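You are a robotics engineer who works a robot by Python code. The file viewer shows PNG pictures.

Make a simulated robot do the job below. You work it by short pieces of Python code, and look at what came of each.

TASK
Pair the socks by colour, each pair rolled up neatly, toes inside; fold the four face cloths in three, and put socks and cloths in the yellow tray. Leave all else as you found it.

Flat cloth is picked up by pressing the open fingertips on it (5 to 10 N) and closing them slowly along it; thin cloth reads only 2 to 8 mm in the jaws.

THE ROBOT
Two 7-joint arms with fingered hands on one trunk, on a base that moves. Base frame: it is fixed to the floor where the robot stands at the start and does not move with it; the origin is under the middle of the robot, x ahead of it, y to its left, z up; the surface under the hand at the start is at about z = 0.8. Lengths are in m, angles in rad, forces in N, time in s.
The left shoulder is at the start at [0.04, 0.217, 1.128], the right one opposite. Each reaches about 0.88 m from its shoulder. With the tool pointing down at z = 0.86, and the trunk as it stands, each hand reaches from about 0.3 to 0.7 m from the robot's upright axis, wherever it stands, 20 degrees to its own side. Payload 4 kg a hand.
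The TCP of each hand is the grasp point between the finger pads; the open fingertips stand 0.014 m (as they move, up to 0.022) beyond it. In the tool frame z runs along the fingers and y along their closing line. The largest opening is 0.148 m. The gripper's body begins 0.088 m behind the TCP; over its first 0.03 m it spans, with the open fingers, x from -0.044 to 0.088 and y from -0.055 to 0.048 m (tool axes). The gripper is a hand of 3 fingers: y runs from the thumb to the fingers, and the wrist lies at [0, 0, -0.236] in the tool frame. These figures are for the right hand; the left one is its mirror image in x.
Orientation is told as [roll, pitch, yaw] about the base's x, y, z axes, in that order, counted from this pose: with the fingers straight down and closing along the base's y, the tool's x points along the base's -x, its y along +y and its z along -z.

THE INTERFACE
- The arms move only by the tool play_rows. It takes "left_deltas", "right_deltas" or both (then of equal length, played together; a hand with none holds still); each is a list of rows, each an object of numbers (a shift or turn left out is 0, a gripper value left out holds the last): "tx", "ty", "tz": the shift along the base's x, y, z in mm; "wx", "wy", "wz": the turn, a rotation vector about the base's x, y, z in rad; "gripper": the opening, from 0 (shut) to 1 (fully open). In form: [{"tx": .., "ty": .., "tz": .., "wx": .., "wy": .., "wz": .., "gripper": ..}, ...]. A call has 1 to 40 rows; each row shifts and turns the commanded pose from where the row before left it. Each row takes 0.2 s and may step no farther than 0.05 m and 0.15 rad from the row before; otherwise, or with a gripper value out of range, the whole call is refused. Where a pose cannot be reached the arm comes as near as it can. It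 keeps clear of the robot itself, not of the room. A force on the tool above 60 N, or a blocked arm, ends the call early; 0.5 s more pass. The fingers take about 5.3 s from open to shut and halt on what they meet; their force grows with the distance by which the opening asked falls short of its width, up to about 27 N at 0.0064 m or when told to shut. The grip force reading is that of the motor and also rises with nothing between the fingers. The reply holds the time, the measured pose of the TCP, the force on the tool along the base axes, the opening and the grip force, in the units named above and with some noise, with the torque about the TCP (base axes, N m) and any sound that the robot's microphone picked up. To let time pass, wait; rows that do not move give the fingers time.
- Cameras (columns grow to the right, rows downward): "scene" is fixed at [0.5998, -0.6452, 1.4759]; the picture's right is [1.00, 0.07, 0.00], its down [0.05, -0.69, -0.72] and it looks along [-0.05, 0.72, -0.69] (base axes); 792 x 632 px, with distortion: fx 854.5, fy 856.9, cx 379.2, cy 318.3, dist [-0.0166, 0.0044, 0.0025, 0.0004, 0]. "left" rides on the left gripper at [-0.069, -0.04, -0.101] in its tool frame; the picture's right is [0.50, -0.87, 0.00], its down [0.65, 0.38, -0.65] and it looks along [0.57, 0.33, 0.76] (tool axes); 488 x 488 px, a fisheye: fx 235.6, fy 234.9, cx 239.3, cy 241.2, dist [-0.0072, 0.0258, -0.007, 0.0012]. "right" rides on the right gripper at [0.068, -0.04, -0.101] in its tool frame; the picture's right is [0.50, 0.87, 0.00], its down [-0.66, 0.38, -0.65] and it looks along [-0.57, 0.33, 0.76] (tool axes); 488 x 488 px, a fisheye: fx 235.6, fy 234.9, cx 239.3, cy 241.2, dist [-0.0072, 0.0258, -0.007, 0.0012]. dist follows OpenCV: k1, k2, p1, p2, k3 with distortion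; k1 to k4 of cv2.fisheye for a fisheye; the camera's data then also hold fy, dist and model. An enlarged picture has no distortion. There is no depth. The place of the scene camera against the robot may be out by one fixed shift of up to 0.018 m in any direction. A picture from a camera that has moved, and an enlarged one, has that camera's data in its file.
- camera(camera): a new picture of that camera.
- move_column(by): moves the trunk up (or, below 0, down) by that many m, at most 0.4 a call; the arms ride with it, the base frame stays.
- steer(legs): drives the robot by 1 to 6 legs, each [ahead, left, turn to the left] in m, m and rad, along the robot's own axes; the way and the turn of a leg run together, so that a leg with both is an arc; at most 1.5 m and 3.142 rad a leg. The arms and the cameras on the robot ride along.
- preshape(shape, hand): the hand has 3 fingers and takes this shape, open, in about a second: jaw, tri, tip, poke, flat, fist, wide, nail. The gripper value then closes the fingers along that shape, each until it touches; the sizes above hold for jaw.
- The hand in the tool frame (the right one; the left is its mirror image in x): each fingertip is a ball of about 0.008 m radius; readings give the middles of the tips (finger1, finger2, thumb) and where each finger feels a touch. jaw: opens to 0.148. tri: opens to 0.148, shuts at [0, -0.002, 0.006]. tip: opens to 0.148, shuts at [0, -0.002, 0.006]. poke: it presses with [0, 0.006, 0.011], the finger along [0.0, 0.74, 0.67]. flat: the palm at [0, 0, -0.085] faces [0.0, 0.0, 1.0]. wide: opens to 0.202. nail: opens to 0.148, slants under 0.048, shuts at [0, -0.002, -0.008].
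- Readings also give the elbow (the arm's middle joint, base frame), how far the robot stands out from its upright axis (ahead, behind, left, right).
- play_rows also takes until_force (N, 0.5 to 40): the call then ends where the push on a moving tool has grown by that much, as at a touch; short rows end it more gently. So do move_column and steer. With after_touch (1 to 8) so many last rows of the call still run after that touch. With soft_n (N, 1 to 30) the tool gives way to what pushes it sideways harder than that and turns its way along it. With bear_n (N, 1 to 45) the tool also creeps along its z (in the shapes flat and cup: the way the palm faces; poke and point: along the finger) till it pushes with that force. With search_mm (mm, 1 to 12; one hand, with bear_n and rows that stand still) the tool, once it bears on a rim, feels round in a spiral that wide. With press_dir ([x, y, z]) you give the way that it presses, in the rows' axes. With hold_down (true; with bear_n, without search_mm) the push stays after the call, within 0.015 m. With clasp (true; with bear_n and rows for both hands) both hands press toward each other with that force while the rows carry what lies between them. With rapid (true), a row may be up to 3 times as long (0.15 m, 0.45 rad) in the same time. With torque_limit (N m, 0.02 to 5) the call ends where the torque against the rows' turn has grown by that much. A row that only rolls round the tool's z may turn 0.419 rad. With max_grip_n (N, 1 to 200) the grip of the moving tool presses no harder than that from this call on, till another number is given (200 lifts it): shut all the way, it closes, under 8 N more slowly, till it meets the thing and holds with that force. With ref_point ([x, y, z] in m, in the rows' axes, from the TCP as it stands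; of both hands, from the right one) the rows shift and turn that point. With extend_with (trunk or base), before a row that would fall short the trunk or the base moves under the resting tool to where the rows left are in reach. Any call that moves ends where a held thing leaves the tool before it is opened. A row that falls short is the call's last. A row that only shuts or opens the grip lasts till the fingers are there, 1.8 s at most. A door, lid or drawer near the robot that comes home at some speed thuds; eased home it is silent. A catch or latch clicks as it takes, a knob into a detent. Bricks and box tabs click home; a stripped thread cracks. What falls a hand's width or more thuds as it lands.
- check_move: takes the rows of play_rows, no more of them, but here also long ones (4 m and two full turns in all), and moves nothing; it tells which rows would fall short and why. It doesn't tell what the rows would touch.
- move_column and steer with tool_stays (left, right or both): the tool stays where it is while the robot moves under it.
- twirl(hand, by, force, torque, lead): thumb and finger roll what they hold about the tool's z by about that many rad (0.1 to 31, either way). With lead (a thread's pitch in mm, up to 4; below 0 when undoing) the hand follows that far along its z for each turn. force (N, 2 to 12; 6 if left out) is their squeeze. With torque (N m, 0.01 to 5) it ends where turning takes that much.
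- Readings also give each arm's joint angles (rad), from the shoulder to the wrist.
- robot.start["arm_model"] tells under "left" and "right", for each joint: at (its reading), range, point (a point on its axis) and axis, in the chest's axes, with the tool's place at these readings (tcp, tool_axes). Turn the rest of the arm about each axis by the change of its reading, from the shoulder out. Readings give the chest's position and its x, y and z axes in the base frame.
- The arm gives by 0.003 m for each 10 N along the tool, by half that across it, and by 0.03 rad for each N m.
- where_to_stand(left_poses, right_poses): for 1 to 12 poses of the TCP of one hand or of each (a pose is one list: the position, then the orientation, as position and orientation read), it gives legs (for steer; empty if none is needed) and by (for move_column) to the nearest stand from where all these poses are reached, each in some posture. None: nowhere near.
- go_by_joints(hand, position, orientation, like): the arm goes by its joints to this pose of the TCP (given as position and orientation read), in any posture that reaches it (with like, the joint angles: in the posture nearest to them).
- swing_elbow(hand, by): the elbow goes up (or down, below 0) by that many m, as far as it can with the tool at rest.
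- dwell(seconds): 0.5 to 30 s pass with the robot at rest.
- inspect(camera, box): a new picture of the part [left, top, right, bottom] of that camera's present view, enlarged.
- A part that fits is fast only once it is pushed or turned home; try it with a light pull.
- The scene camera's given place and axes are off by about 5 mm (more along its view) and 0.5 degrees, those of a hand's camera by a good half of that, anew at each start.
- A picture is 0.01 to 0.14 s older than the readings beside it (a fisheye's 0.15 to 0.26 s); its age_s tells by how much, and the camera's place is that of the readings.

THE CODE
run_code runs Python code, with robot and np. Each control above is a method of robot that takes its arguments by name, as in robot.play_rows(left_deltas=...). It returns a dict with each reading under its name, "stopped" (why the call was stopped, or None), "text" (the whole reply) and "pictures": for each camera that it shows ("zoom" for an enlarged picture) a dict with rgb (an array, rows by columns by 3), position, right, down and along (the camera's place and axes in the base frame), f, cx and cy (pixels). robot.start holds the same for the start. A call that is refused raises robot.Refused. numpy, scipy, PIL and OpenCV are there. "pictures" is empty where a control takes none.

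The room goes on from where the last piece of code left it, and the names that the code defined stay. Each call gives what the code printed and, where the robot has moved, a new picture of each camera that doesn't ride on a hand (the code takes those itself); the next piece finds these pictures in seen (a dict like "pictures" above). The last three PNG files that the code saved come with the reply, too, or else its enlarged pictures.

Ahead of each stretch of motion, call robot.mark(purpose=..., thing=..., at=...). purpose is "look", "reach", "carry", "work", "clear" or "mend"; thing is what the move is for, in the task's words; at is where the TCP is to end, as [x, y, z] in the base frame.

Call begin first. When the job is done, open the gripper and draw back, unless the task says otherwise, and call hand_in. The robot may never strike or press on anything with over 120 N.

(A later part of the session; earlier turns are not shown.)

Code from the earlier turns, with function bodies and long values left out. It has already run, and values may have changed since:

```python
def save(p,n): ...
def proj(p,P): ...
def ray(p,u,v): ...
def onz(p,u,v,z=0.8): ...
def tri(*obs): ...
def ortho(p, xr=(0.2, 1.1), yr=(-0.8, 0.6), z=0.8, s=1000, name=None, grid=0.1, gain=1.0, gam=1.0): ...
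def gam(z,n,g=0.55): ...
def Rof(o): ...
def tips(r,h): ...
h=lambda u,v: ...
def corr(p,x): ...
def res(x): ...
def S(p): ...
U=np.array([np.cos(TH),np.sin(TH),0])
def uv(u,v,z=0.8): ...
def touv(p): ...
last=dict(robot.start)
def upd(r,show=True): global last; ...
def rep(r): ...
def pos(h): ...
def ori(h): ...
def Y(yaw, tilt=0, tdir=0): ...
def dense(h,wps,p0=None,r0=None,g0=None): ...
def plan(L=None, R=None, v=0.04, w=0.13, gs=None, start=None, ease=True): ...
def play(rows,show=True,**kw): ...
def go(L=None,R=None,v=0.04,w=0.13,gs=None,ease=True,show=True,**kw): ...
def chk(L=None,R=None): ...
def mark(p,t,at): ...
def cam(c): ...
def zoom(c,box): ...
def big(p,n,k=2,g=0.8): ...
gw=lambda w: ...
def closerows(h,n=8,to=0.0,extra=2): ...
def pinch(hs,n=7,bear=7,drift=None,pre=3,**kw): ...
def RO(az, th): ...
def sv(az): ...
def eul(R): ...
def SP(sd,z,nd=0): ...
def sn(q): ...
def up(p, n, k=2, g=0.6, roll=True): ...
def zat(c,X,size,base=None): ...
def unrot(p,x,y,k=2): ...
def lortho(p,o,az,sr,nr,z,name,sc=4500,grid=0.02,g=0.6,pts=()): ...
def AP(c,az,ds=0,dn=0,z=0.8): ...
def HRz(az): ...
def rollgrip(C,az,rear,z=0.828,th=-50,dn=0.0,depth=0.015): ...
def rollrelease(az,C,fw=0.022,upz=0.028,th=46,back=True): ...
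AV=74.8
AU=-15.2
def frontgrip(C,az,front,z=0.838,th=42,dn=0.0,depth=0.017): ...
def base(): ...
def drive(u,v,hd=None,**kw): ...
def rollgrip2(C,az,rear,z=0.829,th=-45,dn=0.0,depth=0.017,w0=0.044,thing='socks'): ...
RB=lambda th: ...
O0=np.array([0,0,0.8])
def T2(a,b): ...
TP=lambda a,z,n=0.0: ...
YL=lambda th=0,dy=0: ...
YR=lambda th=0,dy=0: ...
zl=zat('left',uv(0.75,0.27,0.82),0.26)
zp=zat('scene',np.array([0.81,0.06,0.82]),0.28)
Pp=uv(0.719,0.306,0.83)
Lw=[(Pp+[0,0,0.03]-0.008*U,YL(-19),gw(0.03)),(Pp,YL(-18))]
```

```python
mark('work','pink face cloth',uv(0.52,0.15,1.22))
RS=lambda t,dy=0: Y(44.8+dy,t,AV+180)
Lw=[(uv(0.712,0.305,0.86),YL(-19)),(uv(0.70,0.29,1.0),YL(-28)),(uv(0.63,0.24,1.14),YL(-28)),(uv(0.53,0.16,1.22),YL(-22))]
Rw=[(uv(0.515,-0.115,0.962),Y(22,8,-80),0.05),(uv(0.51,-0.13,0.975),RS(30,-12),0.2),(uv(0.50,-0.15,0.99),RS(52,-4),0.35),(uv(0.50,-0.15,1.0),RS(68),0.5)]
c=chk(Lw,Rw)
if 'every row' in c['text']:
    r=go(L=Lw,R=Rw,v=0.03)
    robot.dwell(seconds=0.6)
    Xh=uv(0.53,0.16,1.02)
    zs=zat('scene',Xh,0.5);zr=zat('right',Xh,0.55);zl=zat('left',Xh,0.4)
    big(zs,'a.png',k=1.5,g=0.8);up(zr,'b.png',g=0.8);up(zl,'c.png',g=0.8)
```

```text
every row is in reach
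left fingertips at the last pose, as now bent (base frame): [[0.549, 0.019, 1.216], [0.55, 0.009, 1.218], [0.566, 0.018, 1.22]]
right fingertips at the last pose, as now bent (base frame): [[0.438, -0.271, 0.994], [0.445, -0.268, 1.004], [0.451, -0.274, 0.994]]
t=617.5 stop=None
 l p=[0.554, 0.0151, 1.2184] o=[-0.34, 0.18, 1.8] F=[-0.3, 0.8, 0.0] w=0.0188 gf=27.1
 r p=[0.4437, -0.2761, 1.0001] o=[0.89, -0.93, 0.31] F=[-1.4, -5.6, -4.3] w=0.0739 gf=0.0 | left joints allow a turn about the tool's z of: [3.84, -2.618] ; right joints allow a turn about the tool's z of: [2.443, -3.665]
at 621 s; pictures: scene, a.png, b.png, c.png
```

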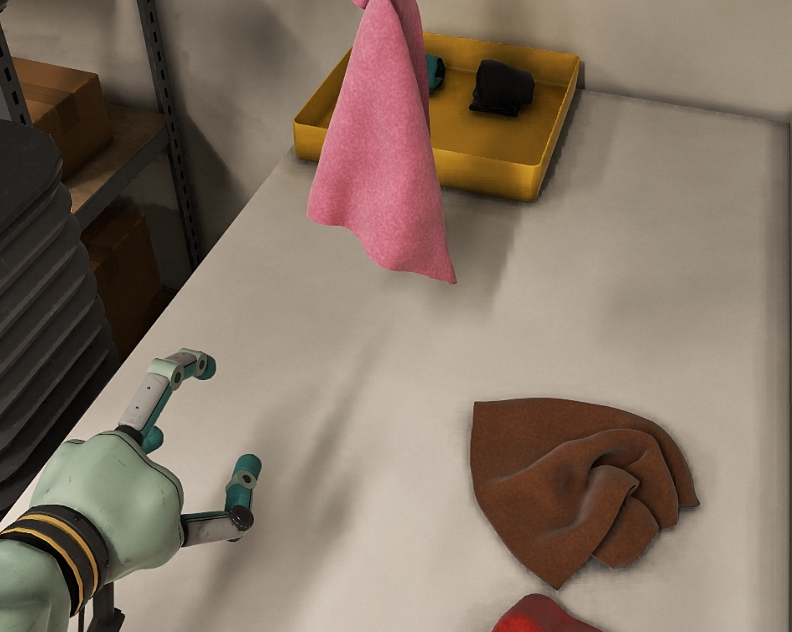

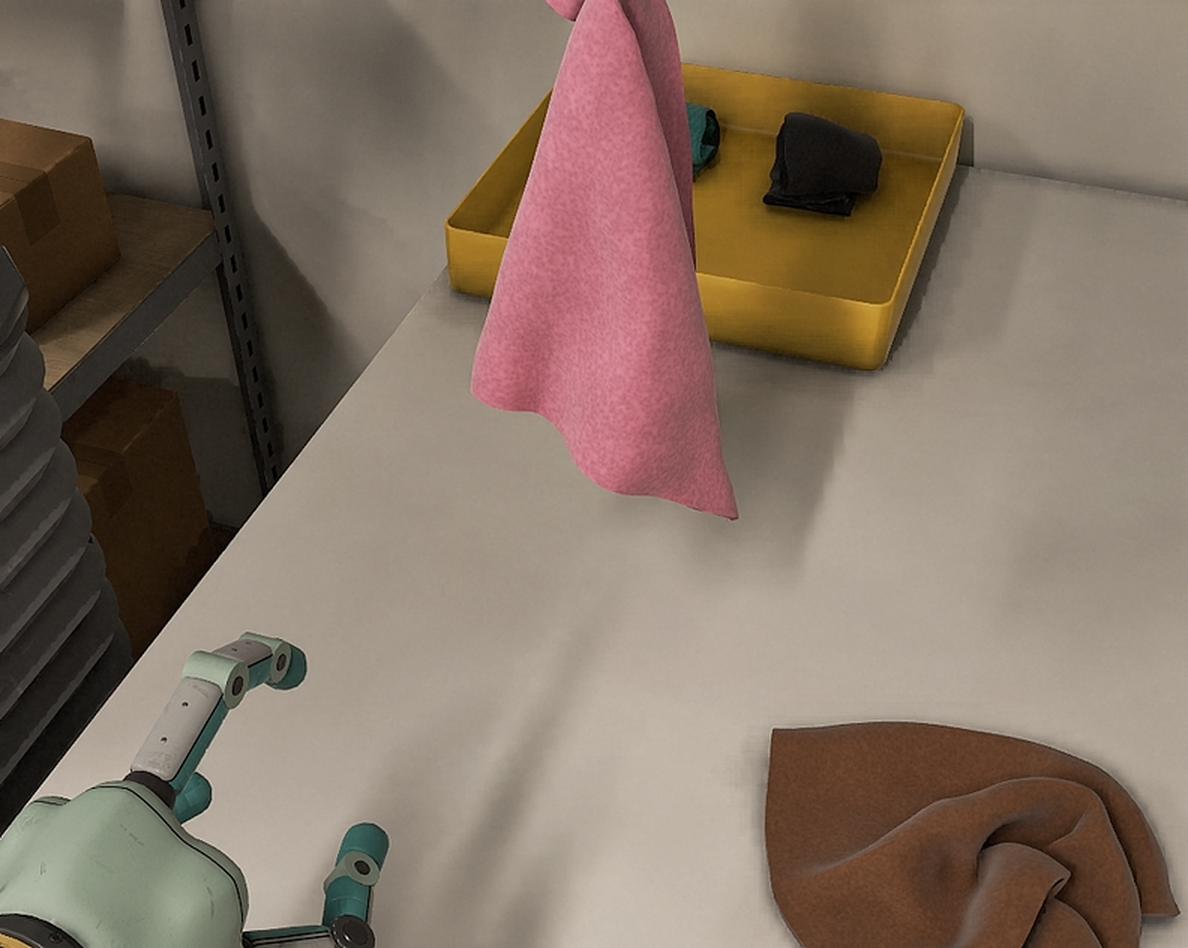

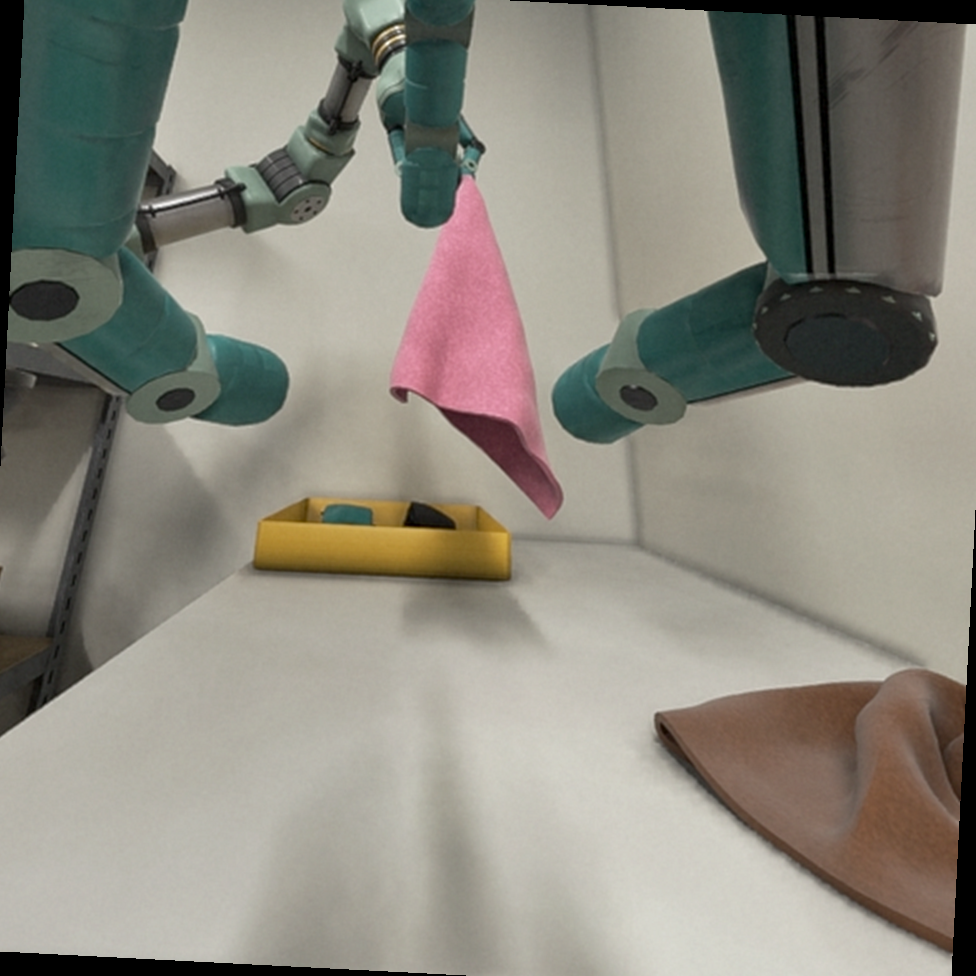

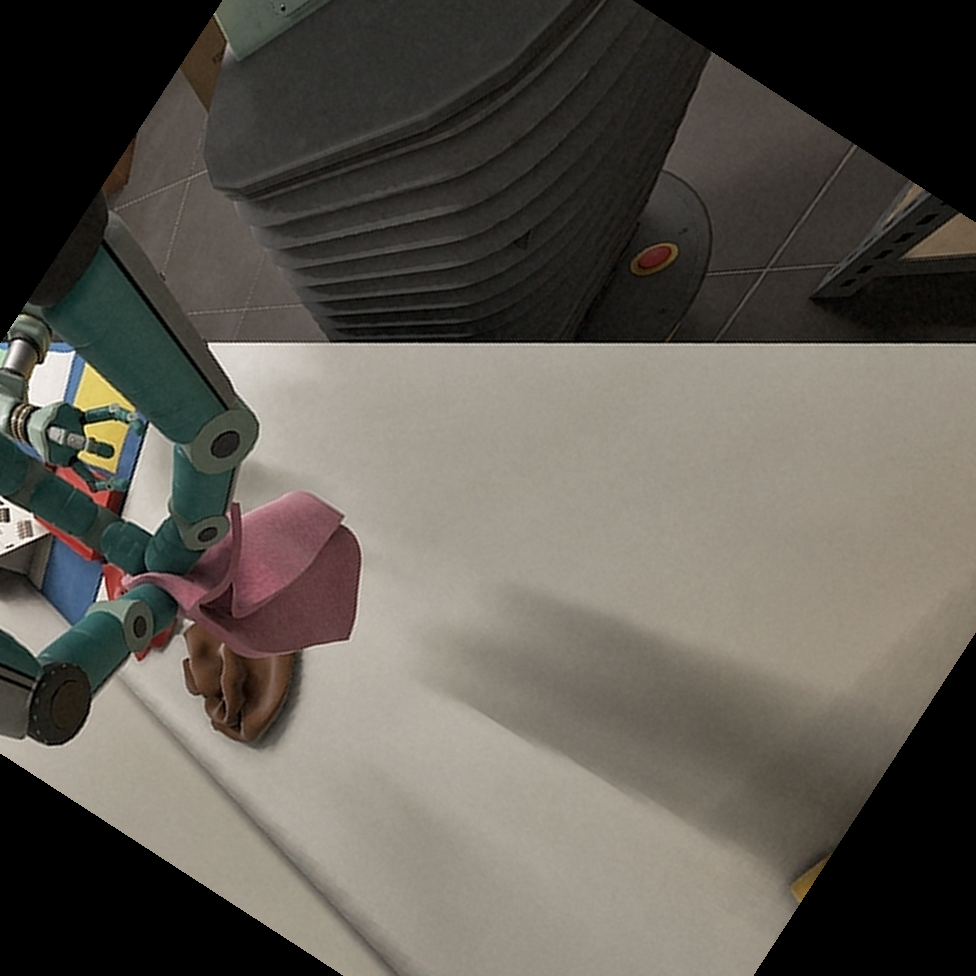

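```python
Xd=uv(0.46,0.16,0.98)
zs=zat('scene',uv(0.52,0.16,1.0),0.3);zr=zat('right',uv(0.52,0.16,0.97),0.28);zl=zat('left',uv(0.53,0.17,0.98),0.25)
big(zs,'a.png',k=1,g=0.8);up(zr,'b.png',g=0.8);up(zl,'c.png',g=0.8)
```

```text
at 621 s; pictures: a.png, b.png, c.png
```

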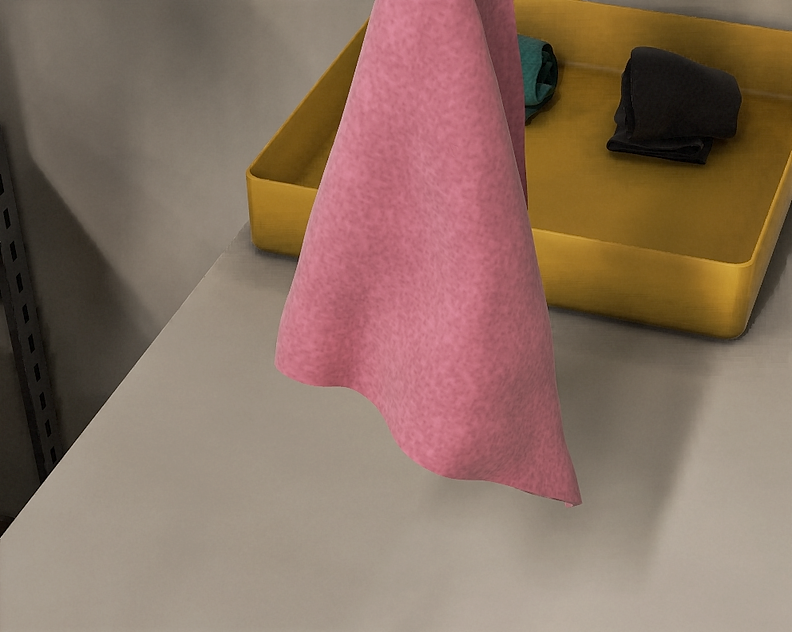

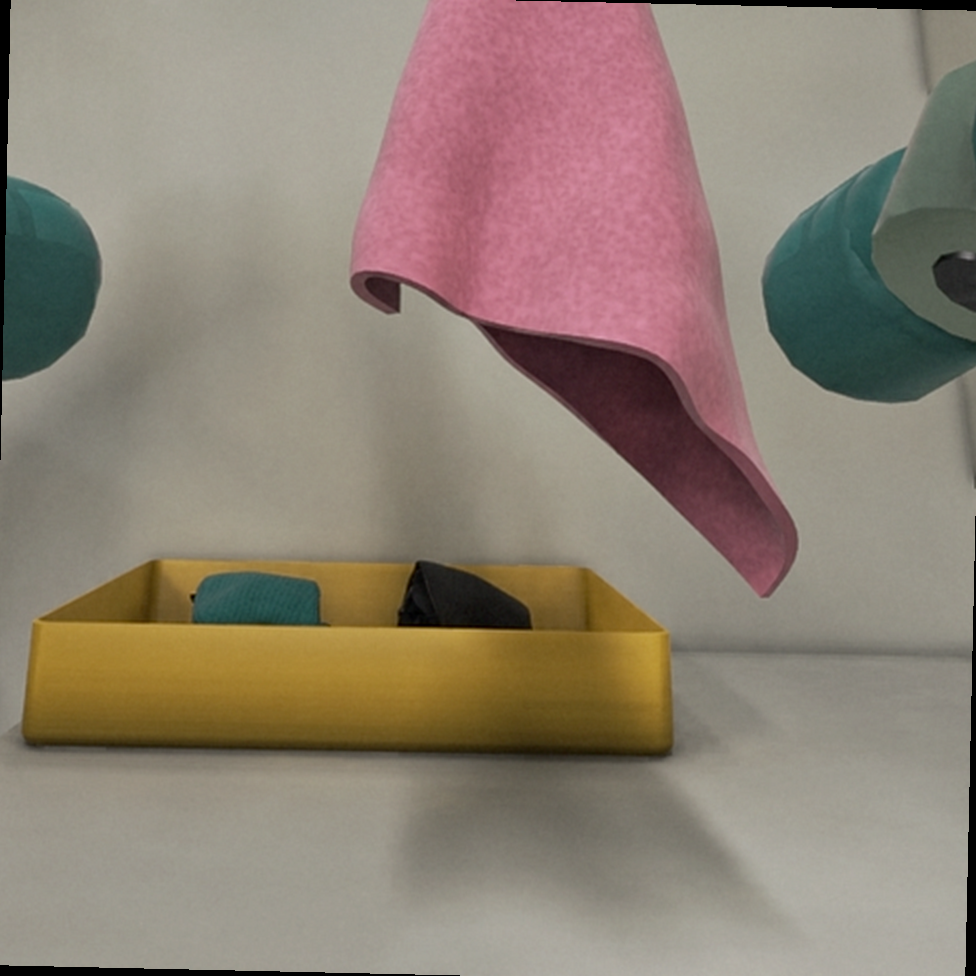

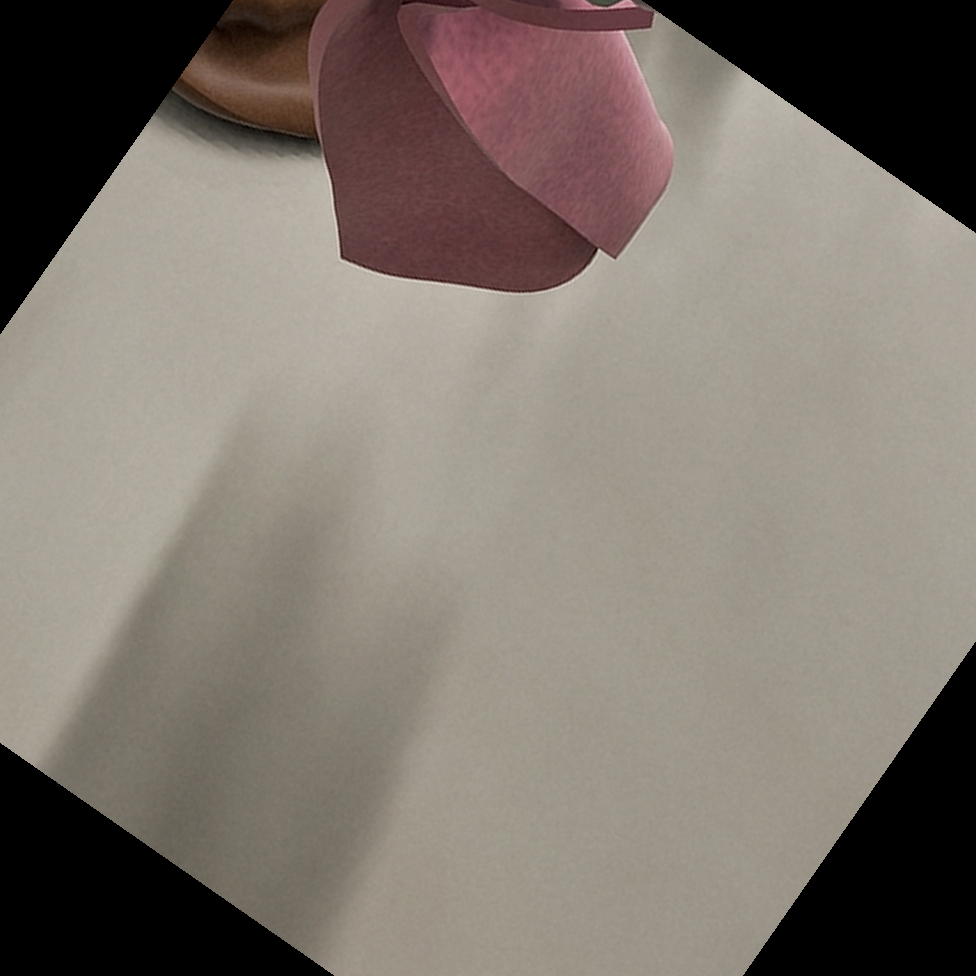

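```python
def TT(*o):
    obs=[]
    for p,x,y in o:
        obs.append((p,x,y) if p['rgb'].shape[1]>600 else (p,*unrot(p,x,y)))
    X,e=tri(*obs); print(np.round(touv(X),4),np.round(e,4),'d',np.round(np.linalg.norm(X-pos('left')),3)); return X
D=TT((zr,398,312),(zl,616,258))
C_=TT((zr,766,597),(zs,575,505))
E=TT((zr,353,280),(zs,277,365),(zl,672,165))
F=TT((zr,410,277),(zs,320,387))
G_=TT((zr,660,357),(zs,450,478))
Bq=onz(zl,*unrot(zl,342,259),0.975); print(touv(Bq))
```

```text
[0.4909 0.146  0.9994] [0.004 0.004] d 0.223
[0.6133 0.1528 0.9143] [0.0001 0.0001] d 0.315
[0.4806 0.106  1.0037] [0.0018 0.0017 0.002 ] d 0.227
[0.5024 0.0964 1.0038] [0.0039 0.0039] d 0.226
[0.571  0.0795 0.9819] [0.0023 0.0023] d 0.253
[0.583  0.1865 0.975 ]
at 621 s; pictures: none, as the robot has not moved
```

```python
mark('reach','pink face cloth',uv(0.60,0.05,1.02))
def RH(azr,lean=78,roll=30): return Y(44.8+roll+azr-90,lean,AU+azr+180)   # right hand pointing to azimuth azr (from u)
Lw=[(uv(0.555,0.125,1.22),YL(-21,62)),(uv(0.575,0.08,1.22),YL(-20,125))]
Rw=[(uv(0.505,-0.09,1.01),RH(62,72,15),0.42),(uv(0.515,-0.015,1.035),RH(35),gw(0.05))]
c=chk(Lw,Rw)
if 'every row' in c['text']:
    r=go(L=Lw,R=Rw,v=0.03,w=0.12)
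    robot.dwell(seconds=0.8)
    Xh=uv(0.59,0.05,1.02)
    zs=zat('scene',Xh,0.3);zr=zat('right',Xh,0.2);zl=zat('left',Xh,0.25)
    big(zs,'a.png',k=1,g=0.8);up(zr,'b.png',g=0.8);up(zl,'c.png',g=0.8)
```

```text
every row is in reach
left fingertips at the last pose, as now bent (base frame): [[0.576, -0.079, 1.221], [0.582, -0.073, 1.221], [0.568, -0.066, 1.213]]
right fingertips at the last pose, as now bent (base frame): [[0.483, -0.13, 0.996], [0.498, -0.124, 1.072], [0.513, -0.19, 1.034]]
t=625.1 stop=None
 l p=[0.5741, -0.0602, 1.2196] o=[0.27, 0.24, -2.52] F=[-0.5, 1.7, 0.1] w=0.0182 gf=27.2
 r p=[0.4818, -0.1738, 1.0246] o=[0.28, -1.3, 0.2] F=[-1.5, -7.7, -3.7] w=0.0531 gf=0.0 | right hand out of reach, approached as far as the arm can: row 17 (row 17: joint 5 at its end (1 is at the shoulder); short by 0.007 m and 0.035 rad) ; left joints allow a turn about the tool's z of: [5.585, -0.698] ; right joints allow a turn about the tool's z of: [1.396, -4.887]
at 626 s; pictures: scene, a.png, b.png, c.png
```

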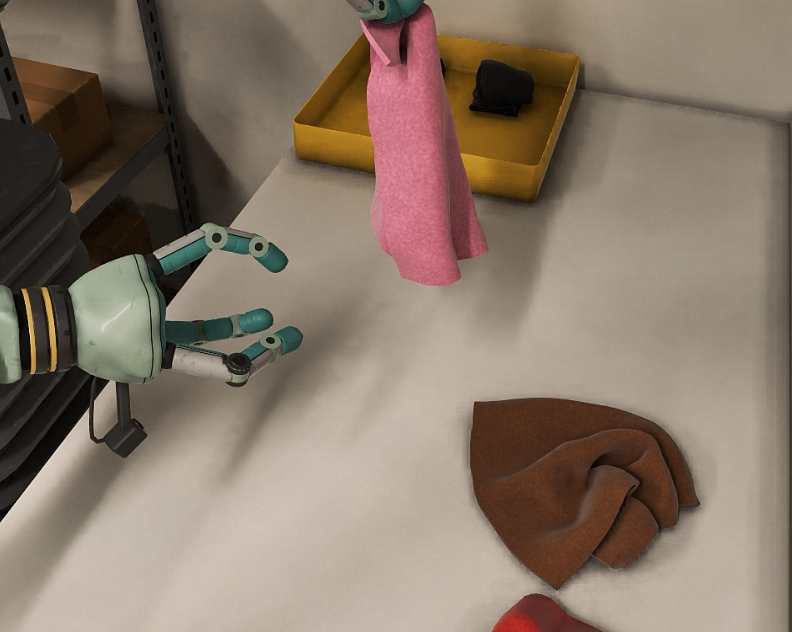

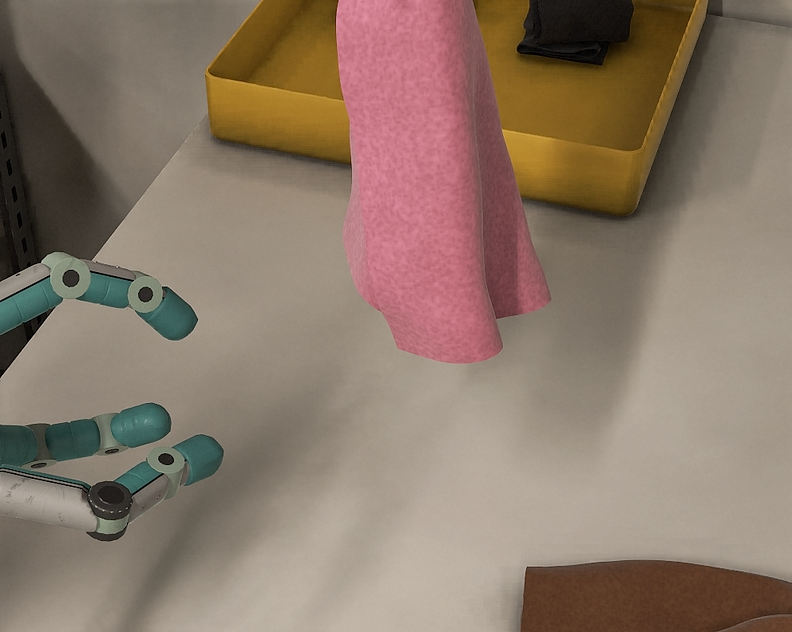

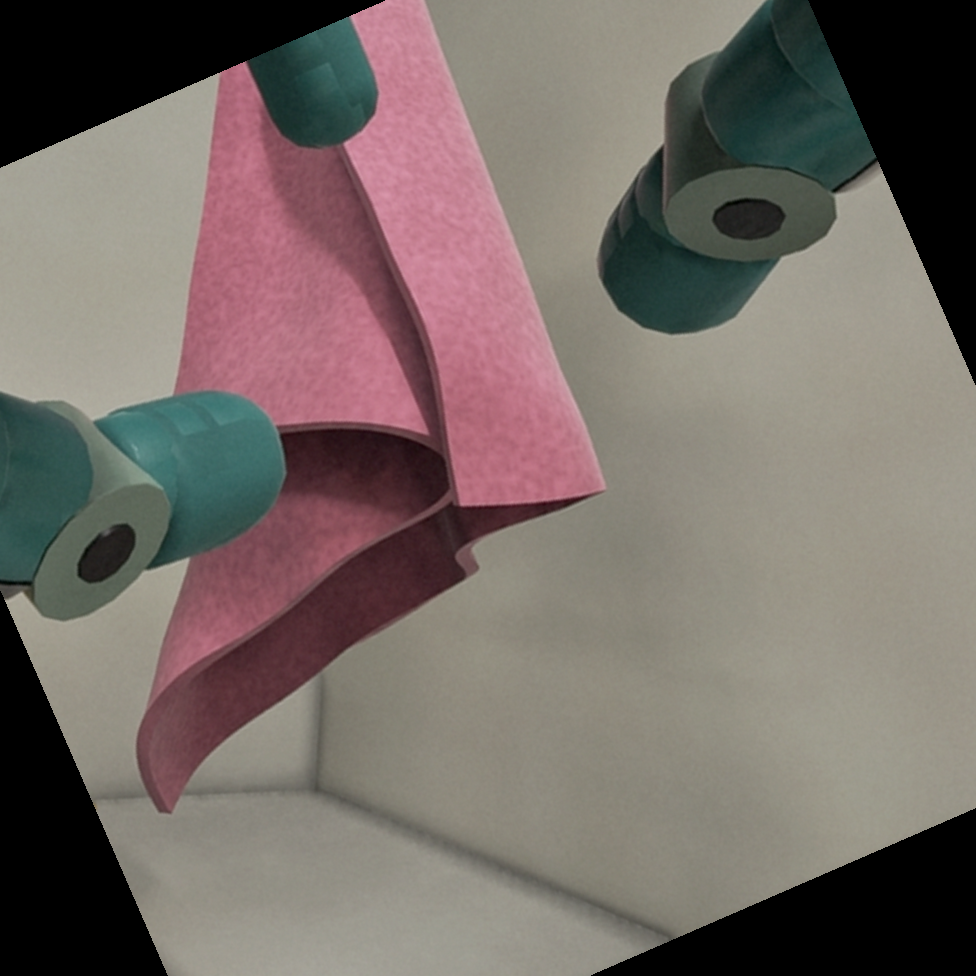

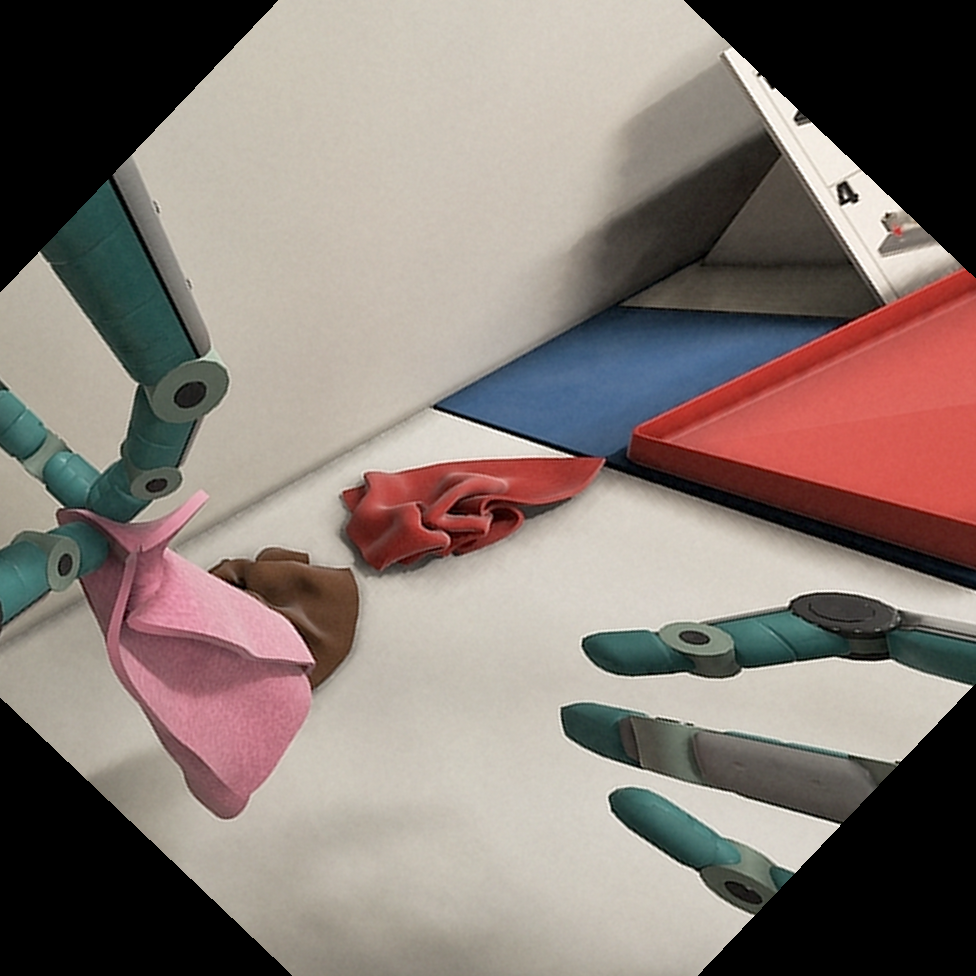

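```python
D=TT((zr,455,503),(zs,398,348),(zl,315,663))
E=TT((zr,604,490),(zs,500,352))
Bl=TT((zr,330,427),(zl,300,740))
Bm=TT((zr,420,436),(zl,308,690))
for X in (D,E): print(proj(zs,X[None]))
print(touv(pos('left')),touv(pos('right')),last['right_joint angles'],touv(last['right_elbow']))
print([ (j['range']) for j in robot.start['arm_model']['right']['joints']] if 'joints' in robot.start['arm_model']['right'] else robot.start['arm_model']['right'])
print([touv(t) for t in tips(last,'right')], touv(pos('right')+ori('right').apply([0,0,-0.236]))if 0 else '')
```

```text
[0.5919 0.047  1.0028] [0.0041 0.0012 0.0042] d 0.223
[0.6411 0.0533 1.0089] [0.0009 0.0009] d 0.226
[0.5605 0.075  1.0164] [0.0065 0.0065] d 0.204
[0.5799 0.0564 1.015 ] [0.0032 0.0032] d 0.208
[[397.70157256 350.49723966]]
[[500.80437125 353.77854418]]
[0.5698 0.0924 1.2196] [ 0.5105 -0.0414  1.0246] [0.763, 0.627, -0.679, 2.377, -2.875, 1.269, 1.834] [ 0.2675 -0.4123  0.924 ]
{'at': [1.75685, 0.64228, -1.33483, 1.98008, -2.13105, 2.30226, 2.11848], 'range': [[-1.15192, 2.96706], [-0.40143, 2.56563], [-2.56563, 2.56563], [0.03491, 2.51327], [-2.86234, 2.86234], [-2.86234, 2.86234], [-3.00197, 3.00197]], 'point': [[0.0346, -0.1467, 0.001], [0.0346, -0.2168, 0.0009], [0.1207, -0.2825, 0.0176], [0.3376, -0.4122, 0.0666], [0.3808, -0.3348, 0.0972], [0.4131, -0.1548, 0.1448], [0.4134, -0.1548, 0.0898]], 'axis': [[0.0, -1.0, -0.0002], [0.1896, 0.0002, -0.9819], [0.7862, -0.5991, 0.1517], [-0.3219, -0.1874, 0.928], [0.1711, 0.9526, 0.2517], [-0.4493, 0.7386, -0.5026], [0.0055, 0.0001, -1.0]], 'slides': [False, False, False, False, False, False, False], 'tcp': [0.4144, -0.1548, -0.0909], 'tool_axes': [[-1.0, -0.0016, -0.0055], [-0.0016, 1.0, 0.0001], [0.0055, 0.0001, -1.0]]}
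[array([ 0.4967, -0.0284,  0.9962]), array([ 0.5109, -0.0219,  1.0531]), array([ 0.5382, -0.0637,  1.02  ])]
at 626 s; pictures: none, as the robot has not moved
```

```python
r=go(R=[(uv(0.56,0.038,1.028),RH(36,72),gw(0.04))],v=0.015)
print([touv(t) for t in tips(last,'right')],last['right_joint angles'])
Xh=uv(0.59,0.05,1.02)
zs=zat('scene',Xh,0.16);zr=zat('right',Xh,0.13);zl=zat('left',Xh,0.16)
big(zs,'a.png',k=1,g=0.8);up(zr,'b.png',g=0.8);up(zl,'c.png',g=0.8)
```

```text
t=627.2 stop=None
 l p=[0.5743, -0.0599, 1.2202] o=[0.27, 0.24, -2.52] F=[-1.0, 1.3, 0.4] w=0.0182 gf=26.7
 r p=[0.4828, -0.1738, 1.0241] o=[0.28, -1.3, 0.2] F=[-1.2, -7.4, -3.8] w=0.0463 gf=0.2 | right hand out of reach, approached as far as the arm can: row 1 (row 1: joint 5 at its end (1 is at the shoulder); short by 0.005 m and 0.0 rad) ; right joints allow a turn about the tool's z of: [1.396, -4.887]
[array([ 0.5001, -0.0307,  1.0022]), array([ 0.5115, -0.0259,  1.0464]), array([ 0.5346, -0.0588,  1.0204])] [0.749, 0.607, -0.653, 2.374, -2.871, 1.286, 1.803]
at 627 s; pictures: scene, a.png, b.png, c.png
```

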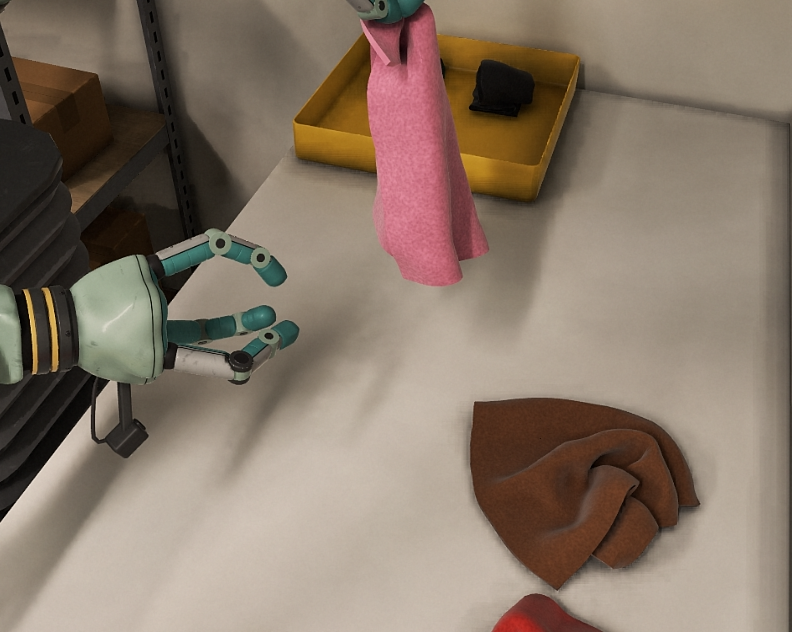

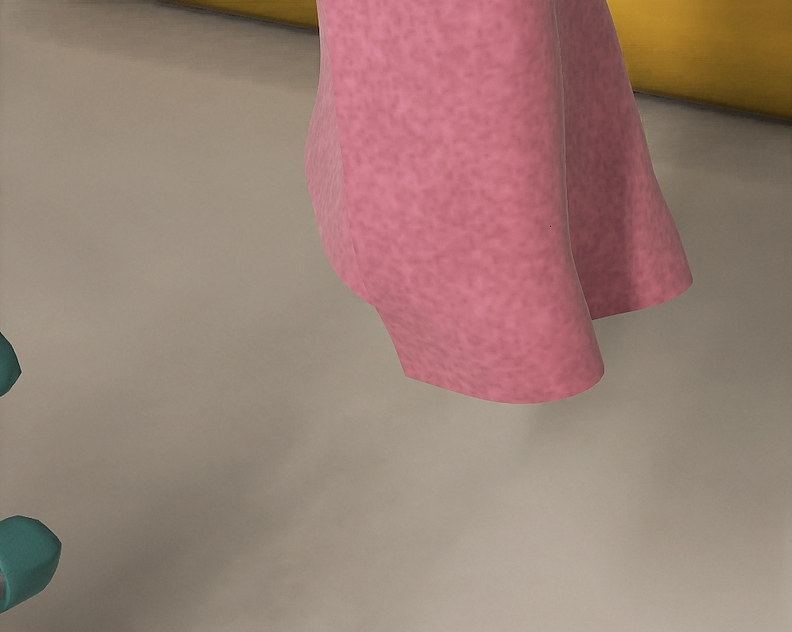

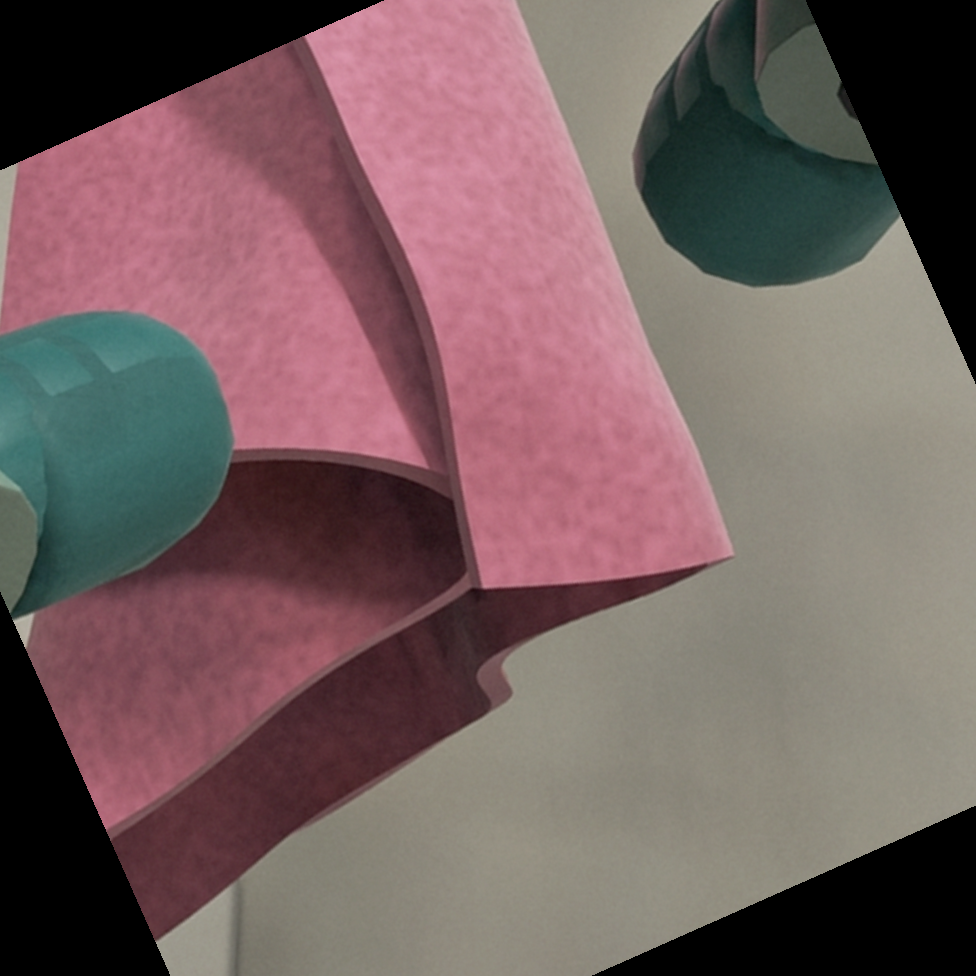

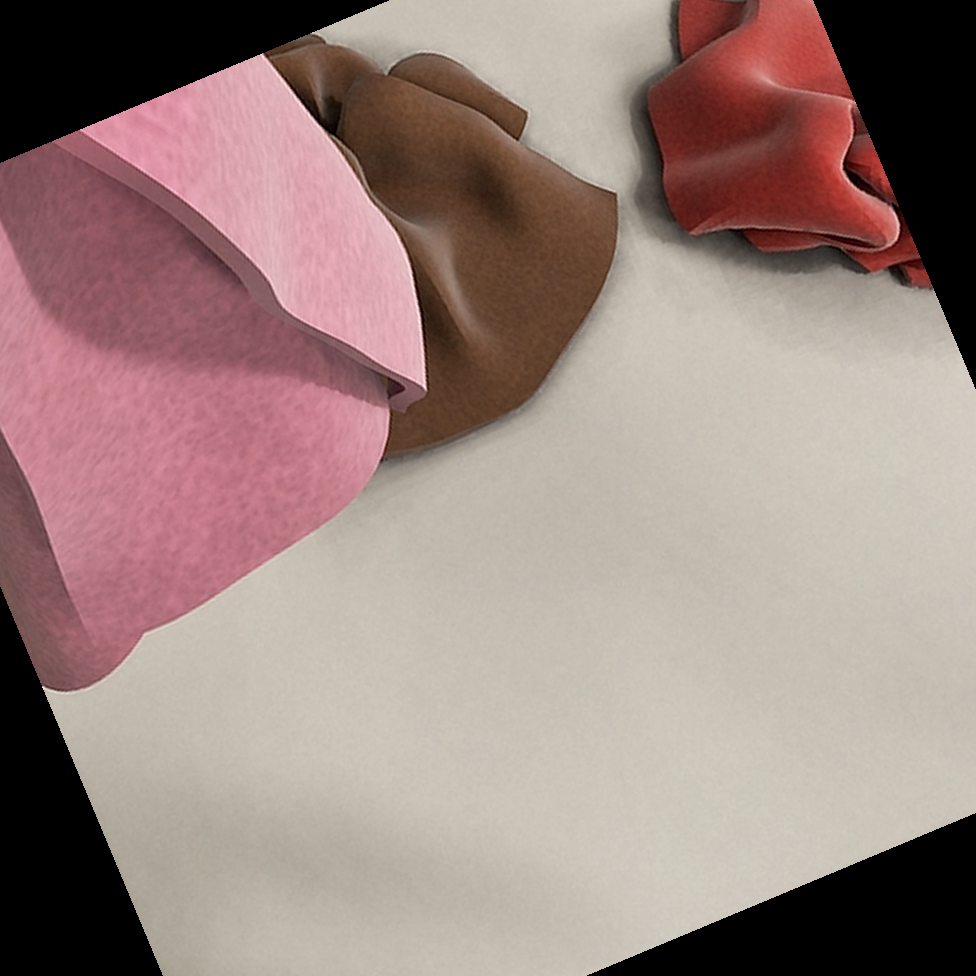

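```python
r=upd(robot.swing_elbow(hand='right',by=0.2))
print(last['right_joint angles'],touv(last['right_elbow']))
r=go(R=[(uv(0.56,0.038,1.028),RH(36,72),gw(0.04))],v=0.015)
print([touv(t) for t in tips(last,'right')],last['right_joint angles'],touv(last['right_elbow']))
Xh=uv(0.59,0.05,1.02)
zs=zat('scene',Xh,0.16);zr=zat('right',Xh,0.13);zl=zat('left',Xh,0.16)
big(zs,'a.png',k=1,g=0.8);up(zr,'b.png',g=0.8);up(zl,'c.png',g=0.8)
```

```text
t=627.6 stop=None
 l p=[0.5743, -0.06, 1.2201] o=[0.27, 0.24, -2.52] F=[-0.4, 1.7, 0.2] w=0.0182 gf=27.1
 r p=[0.4828, -0.1737, 1.0241] o=[0.28, -1.3, 0.2] F=[-0.9, -7.1, -3.6] w=0.0496 gf=0.0 | right hand out of reach, approached as far as the arm can: row 1
[0.749, 0.607, -0.654, 2.374, -2.871, 1.286, 1.803] [ 0.2671 -0.4072  0.918 ]
t=628.7 stop=None
 l p=[0.5744, -0.0598, 1.2201] o=[0.27, 0.24, -2.52] F=[-0.7, 1.2, 0.1] w=0.0182 gf=27.4
 r p=[0.4838, -0.1738, 1.0236] o=[0.28, -1.3, 0.2] F=[-0.9, -7.4, -3.9] w=0.0496 gf=0.1 | right hand out of reach, approached as far as the arm can: row 1 (row 1: joint 5 at its end (1 is at the shoulder); short by 0.005 m and 0.017 rad) ; right joints allow a turn about the tool's z of: [1.396, -4.887]
[array([ 0.4986, -0.0284,  0.9962]), array([ 0.5123, -0.0216,  1.0501]), array([ 0.5381, -0.0609,  1.0199])] [0.742, 0.597, -0.641, 2.37, -2.869, 1.299, 1.784] [ 0.2673 -0.4041  0.914 ]
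at 629 s; pictures: scene, a.png, b.png, c.png
```

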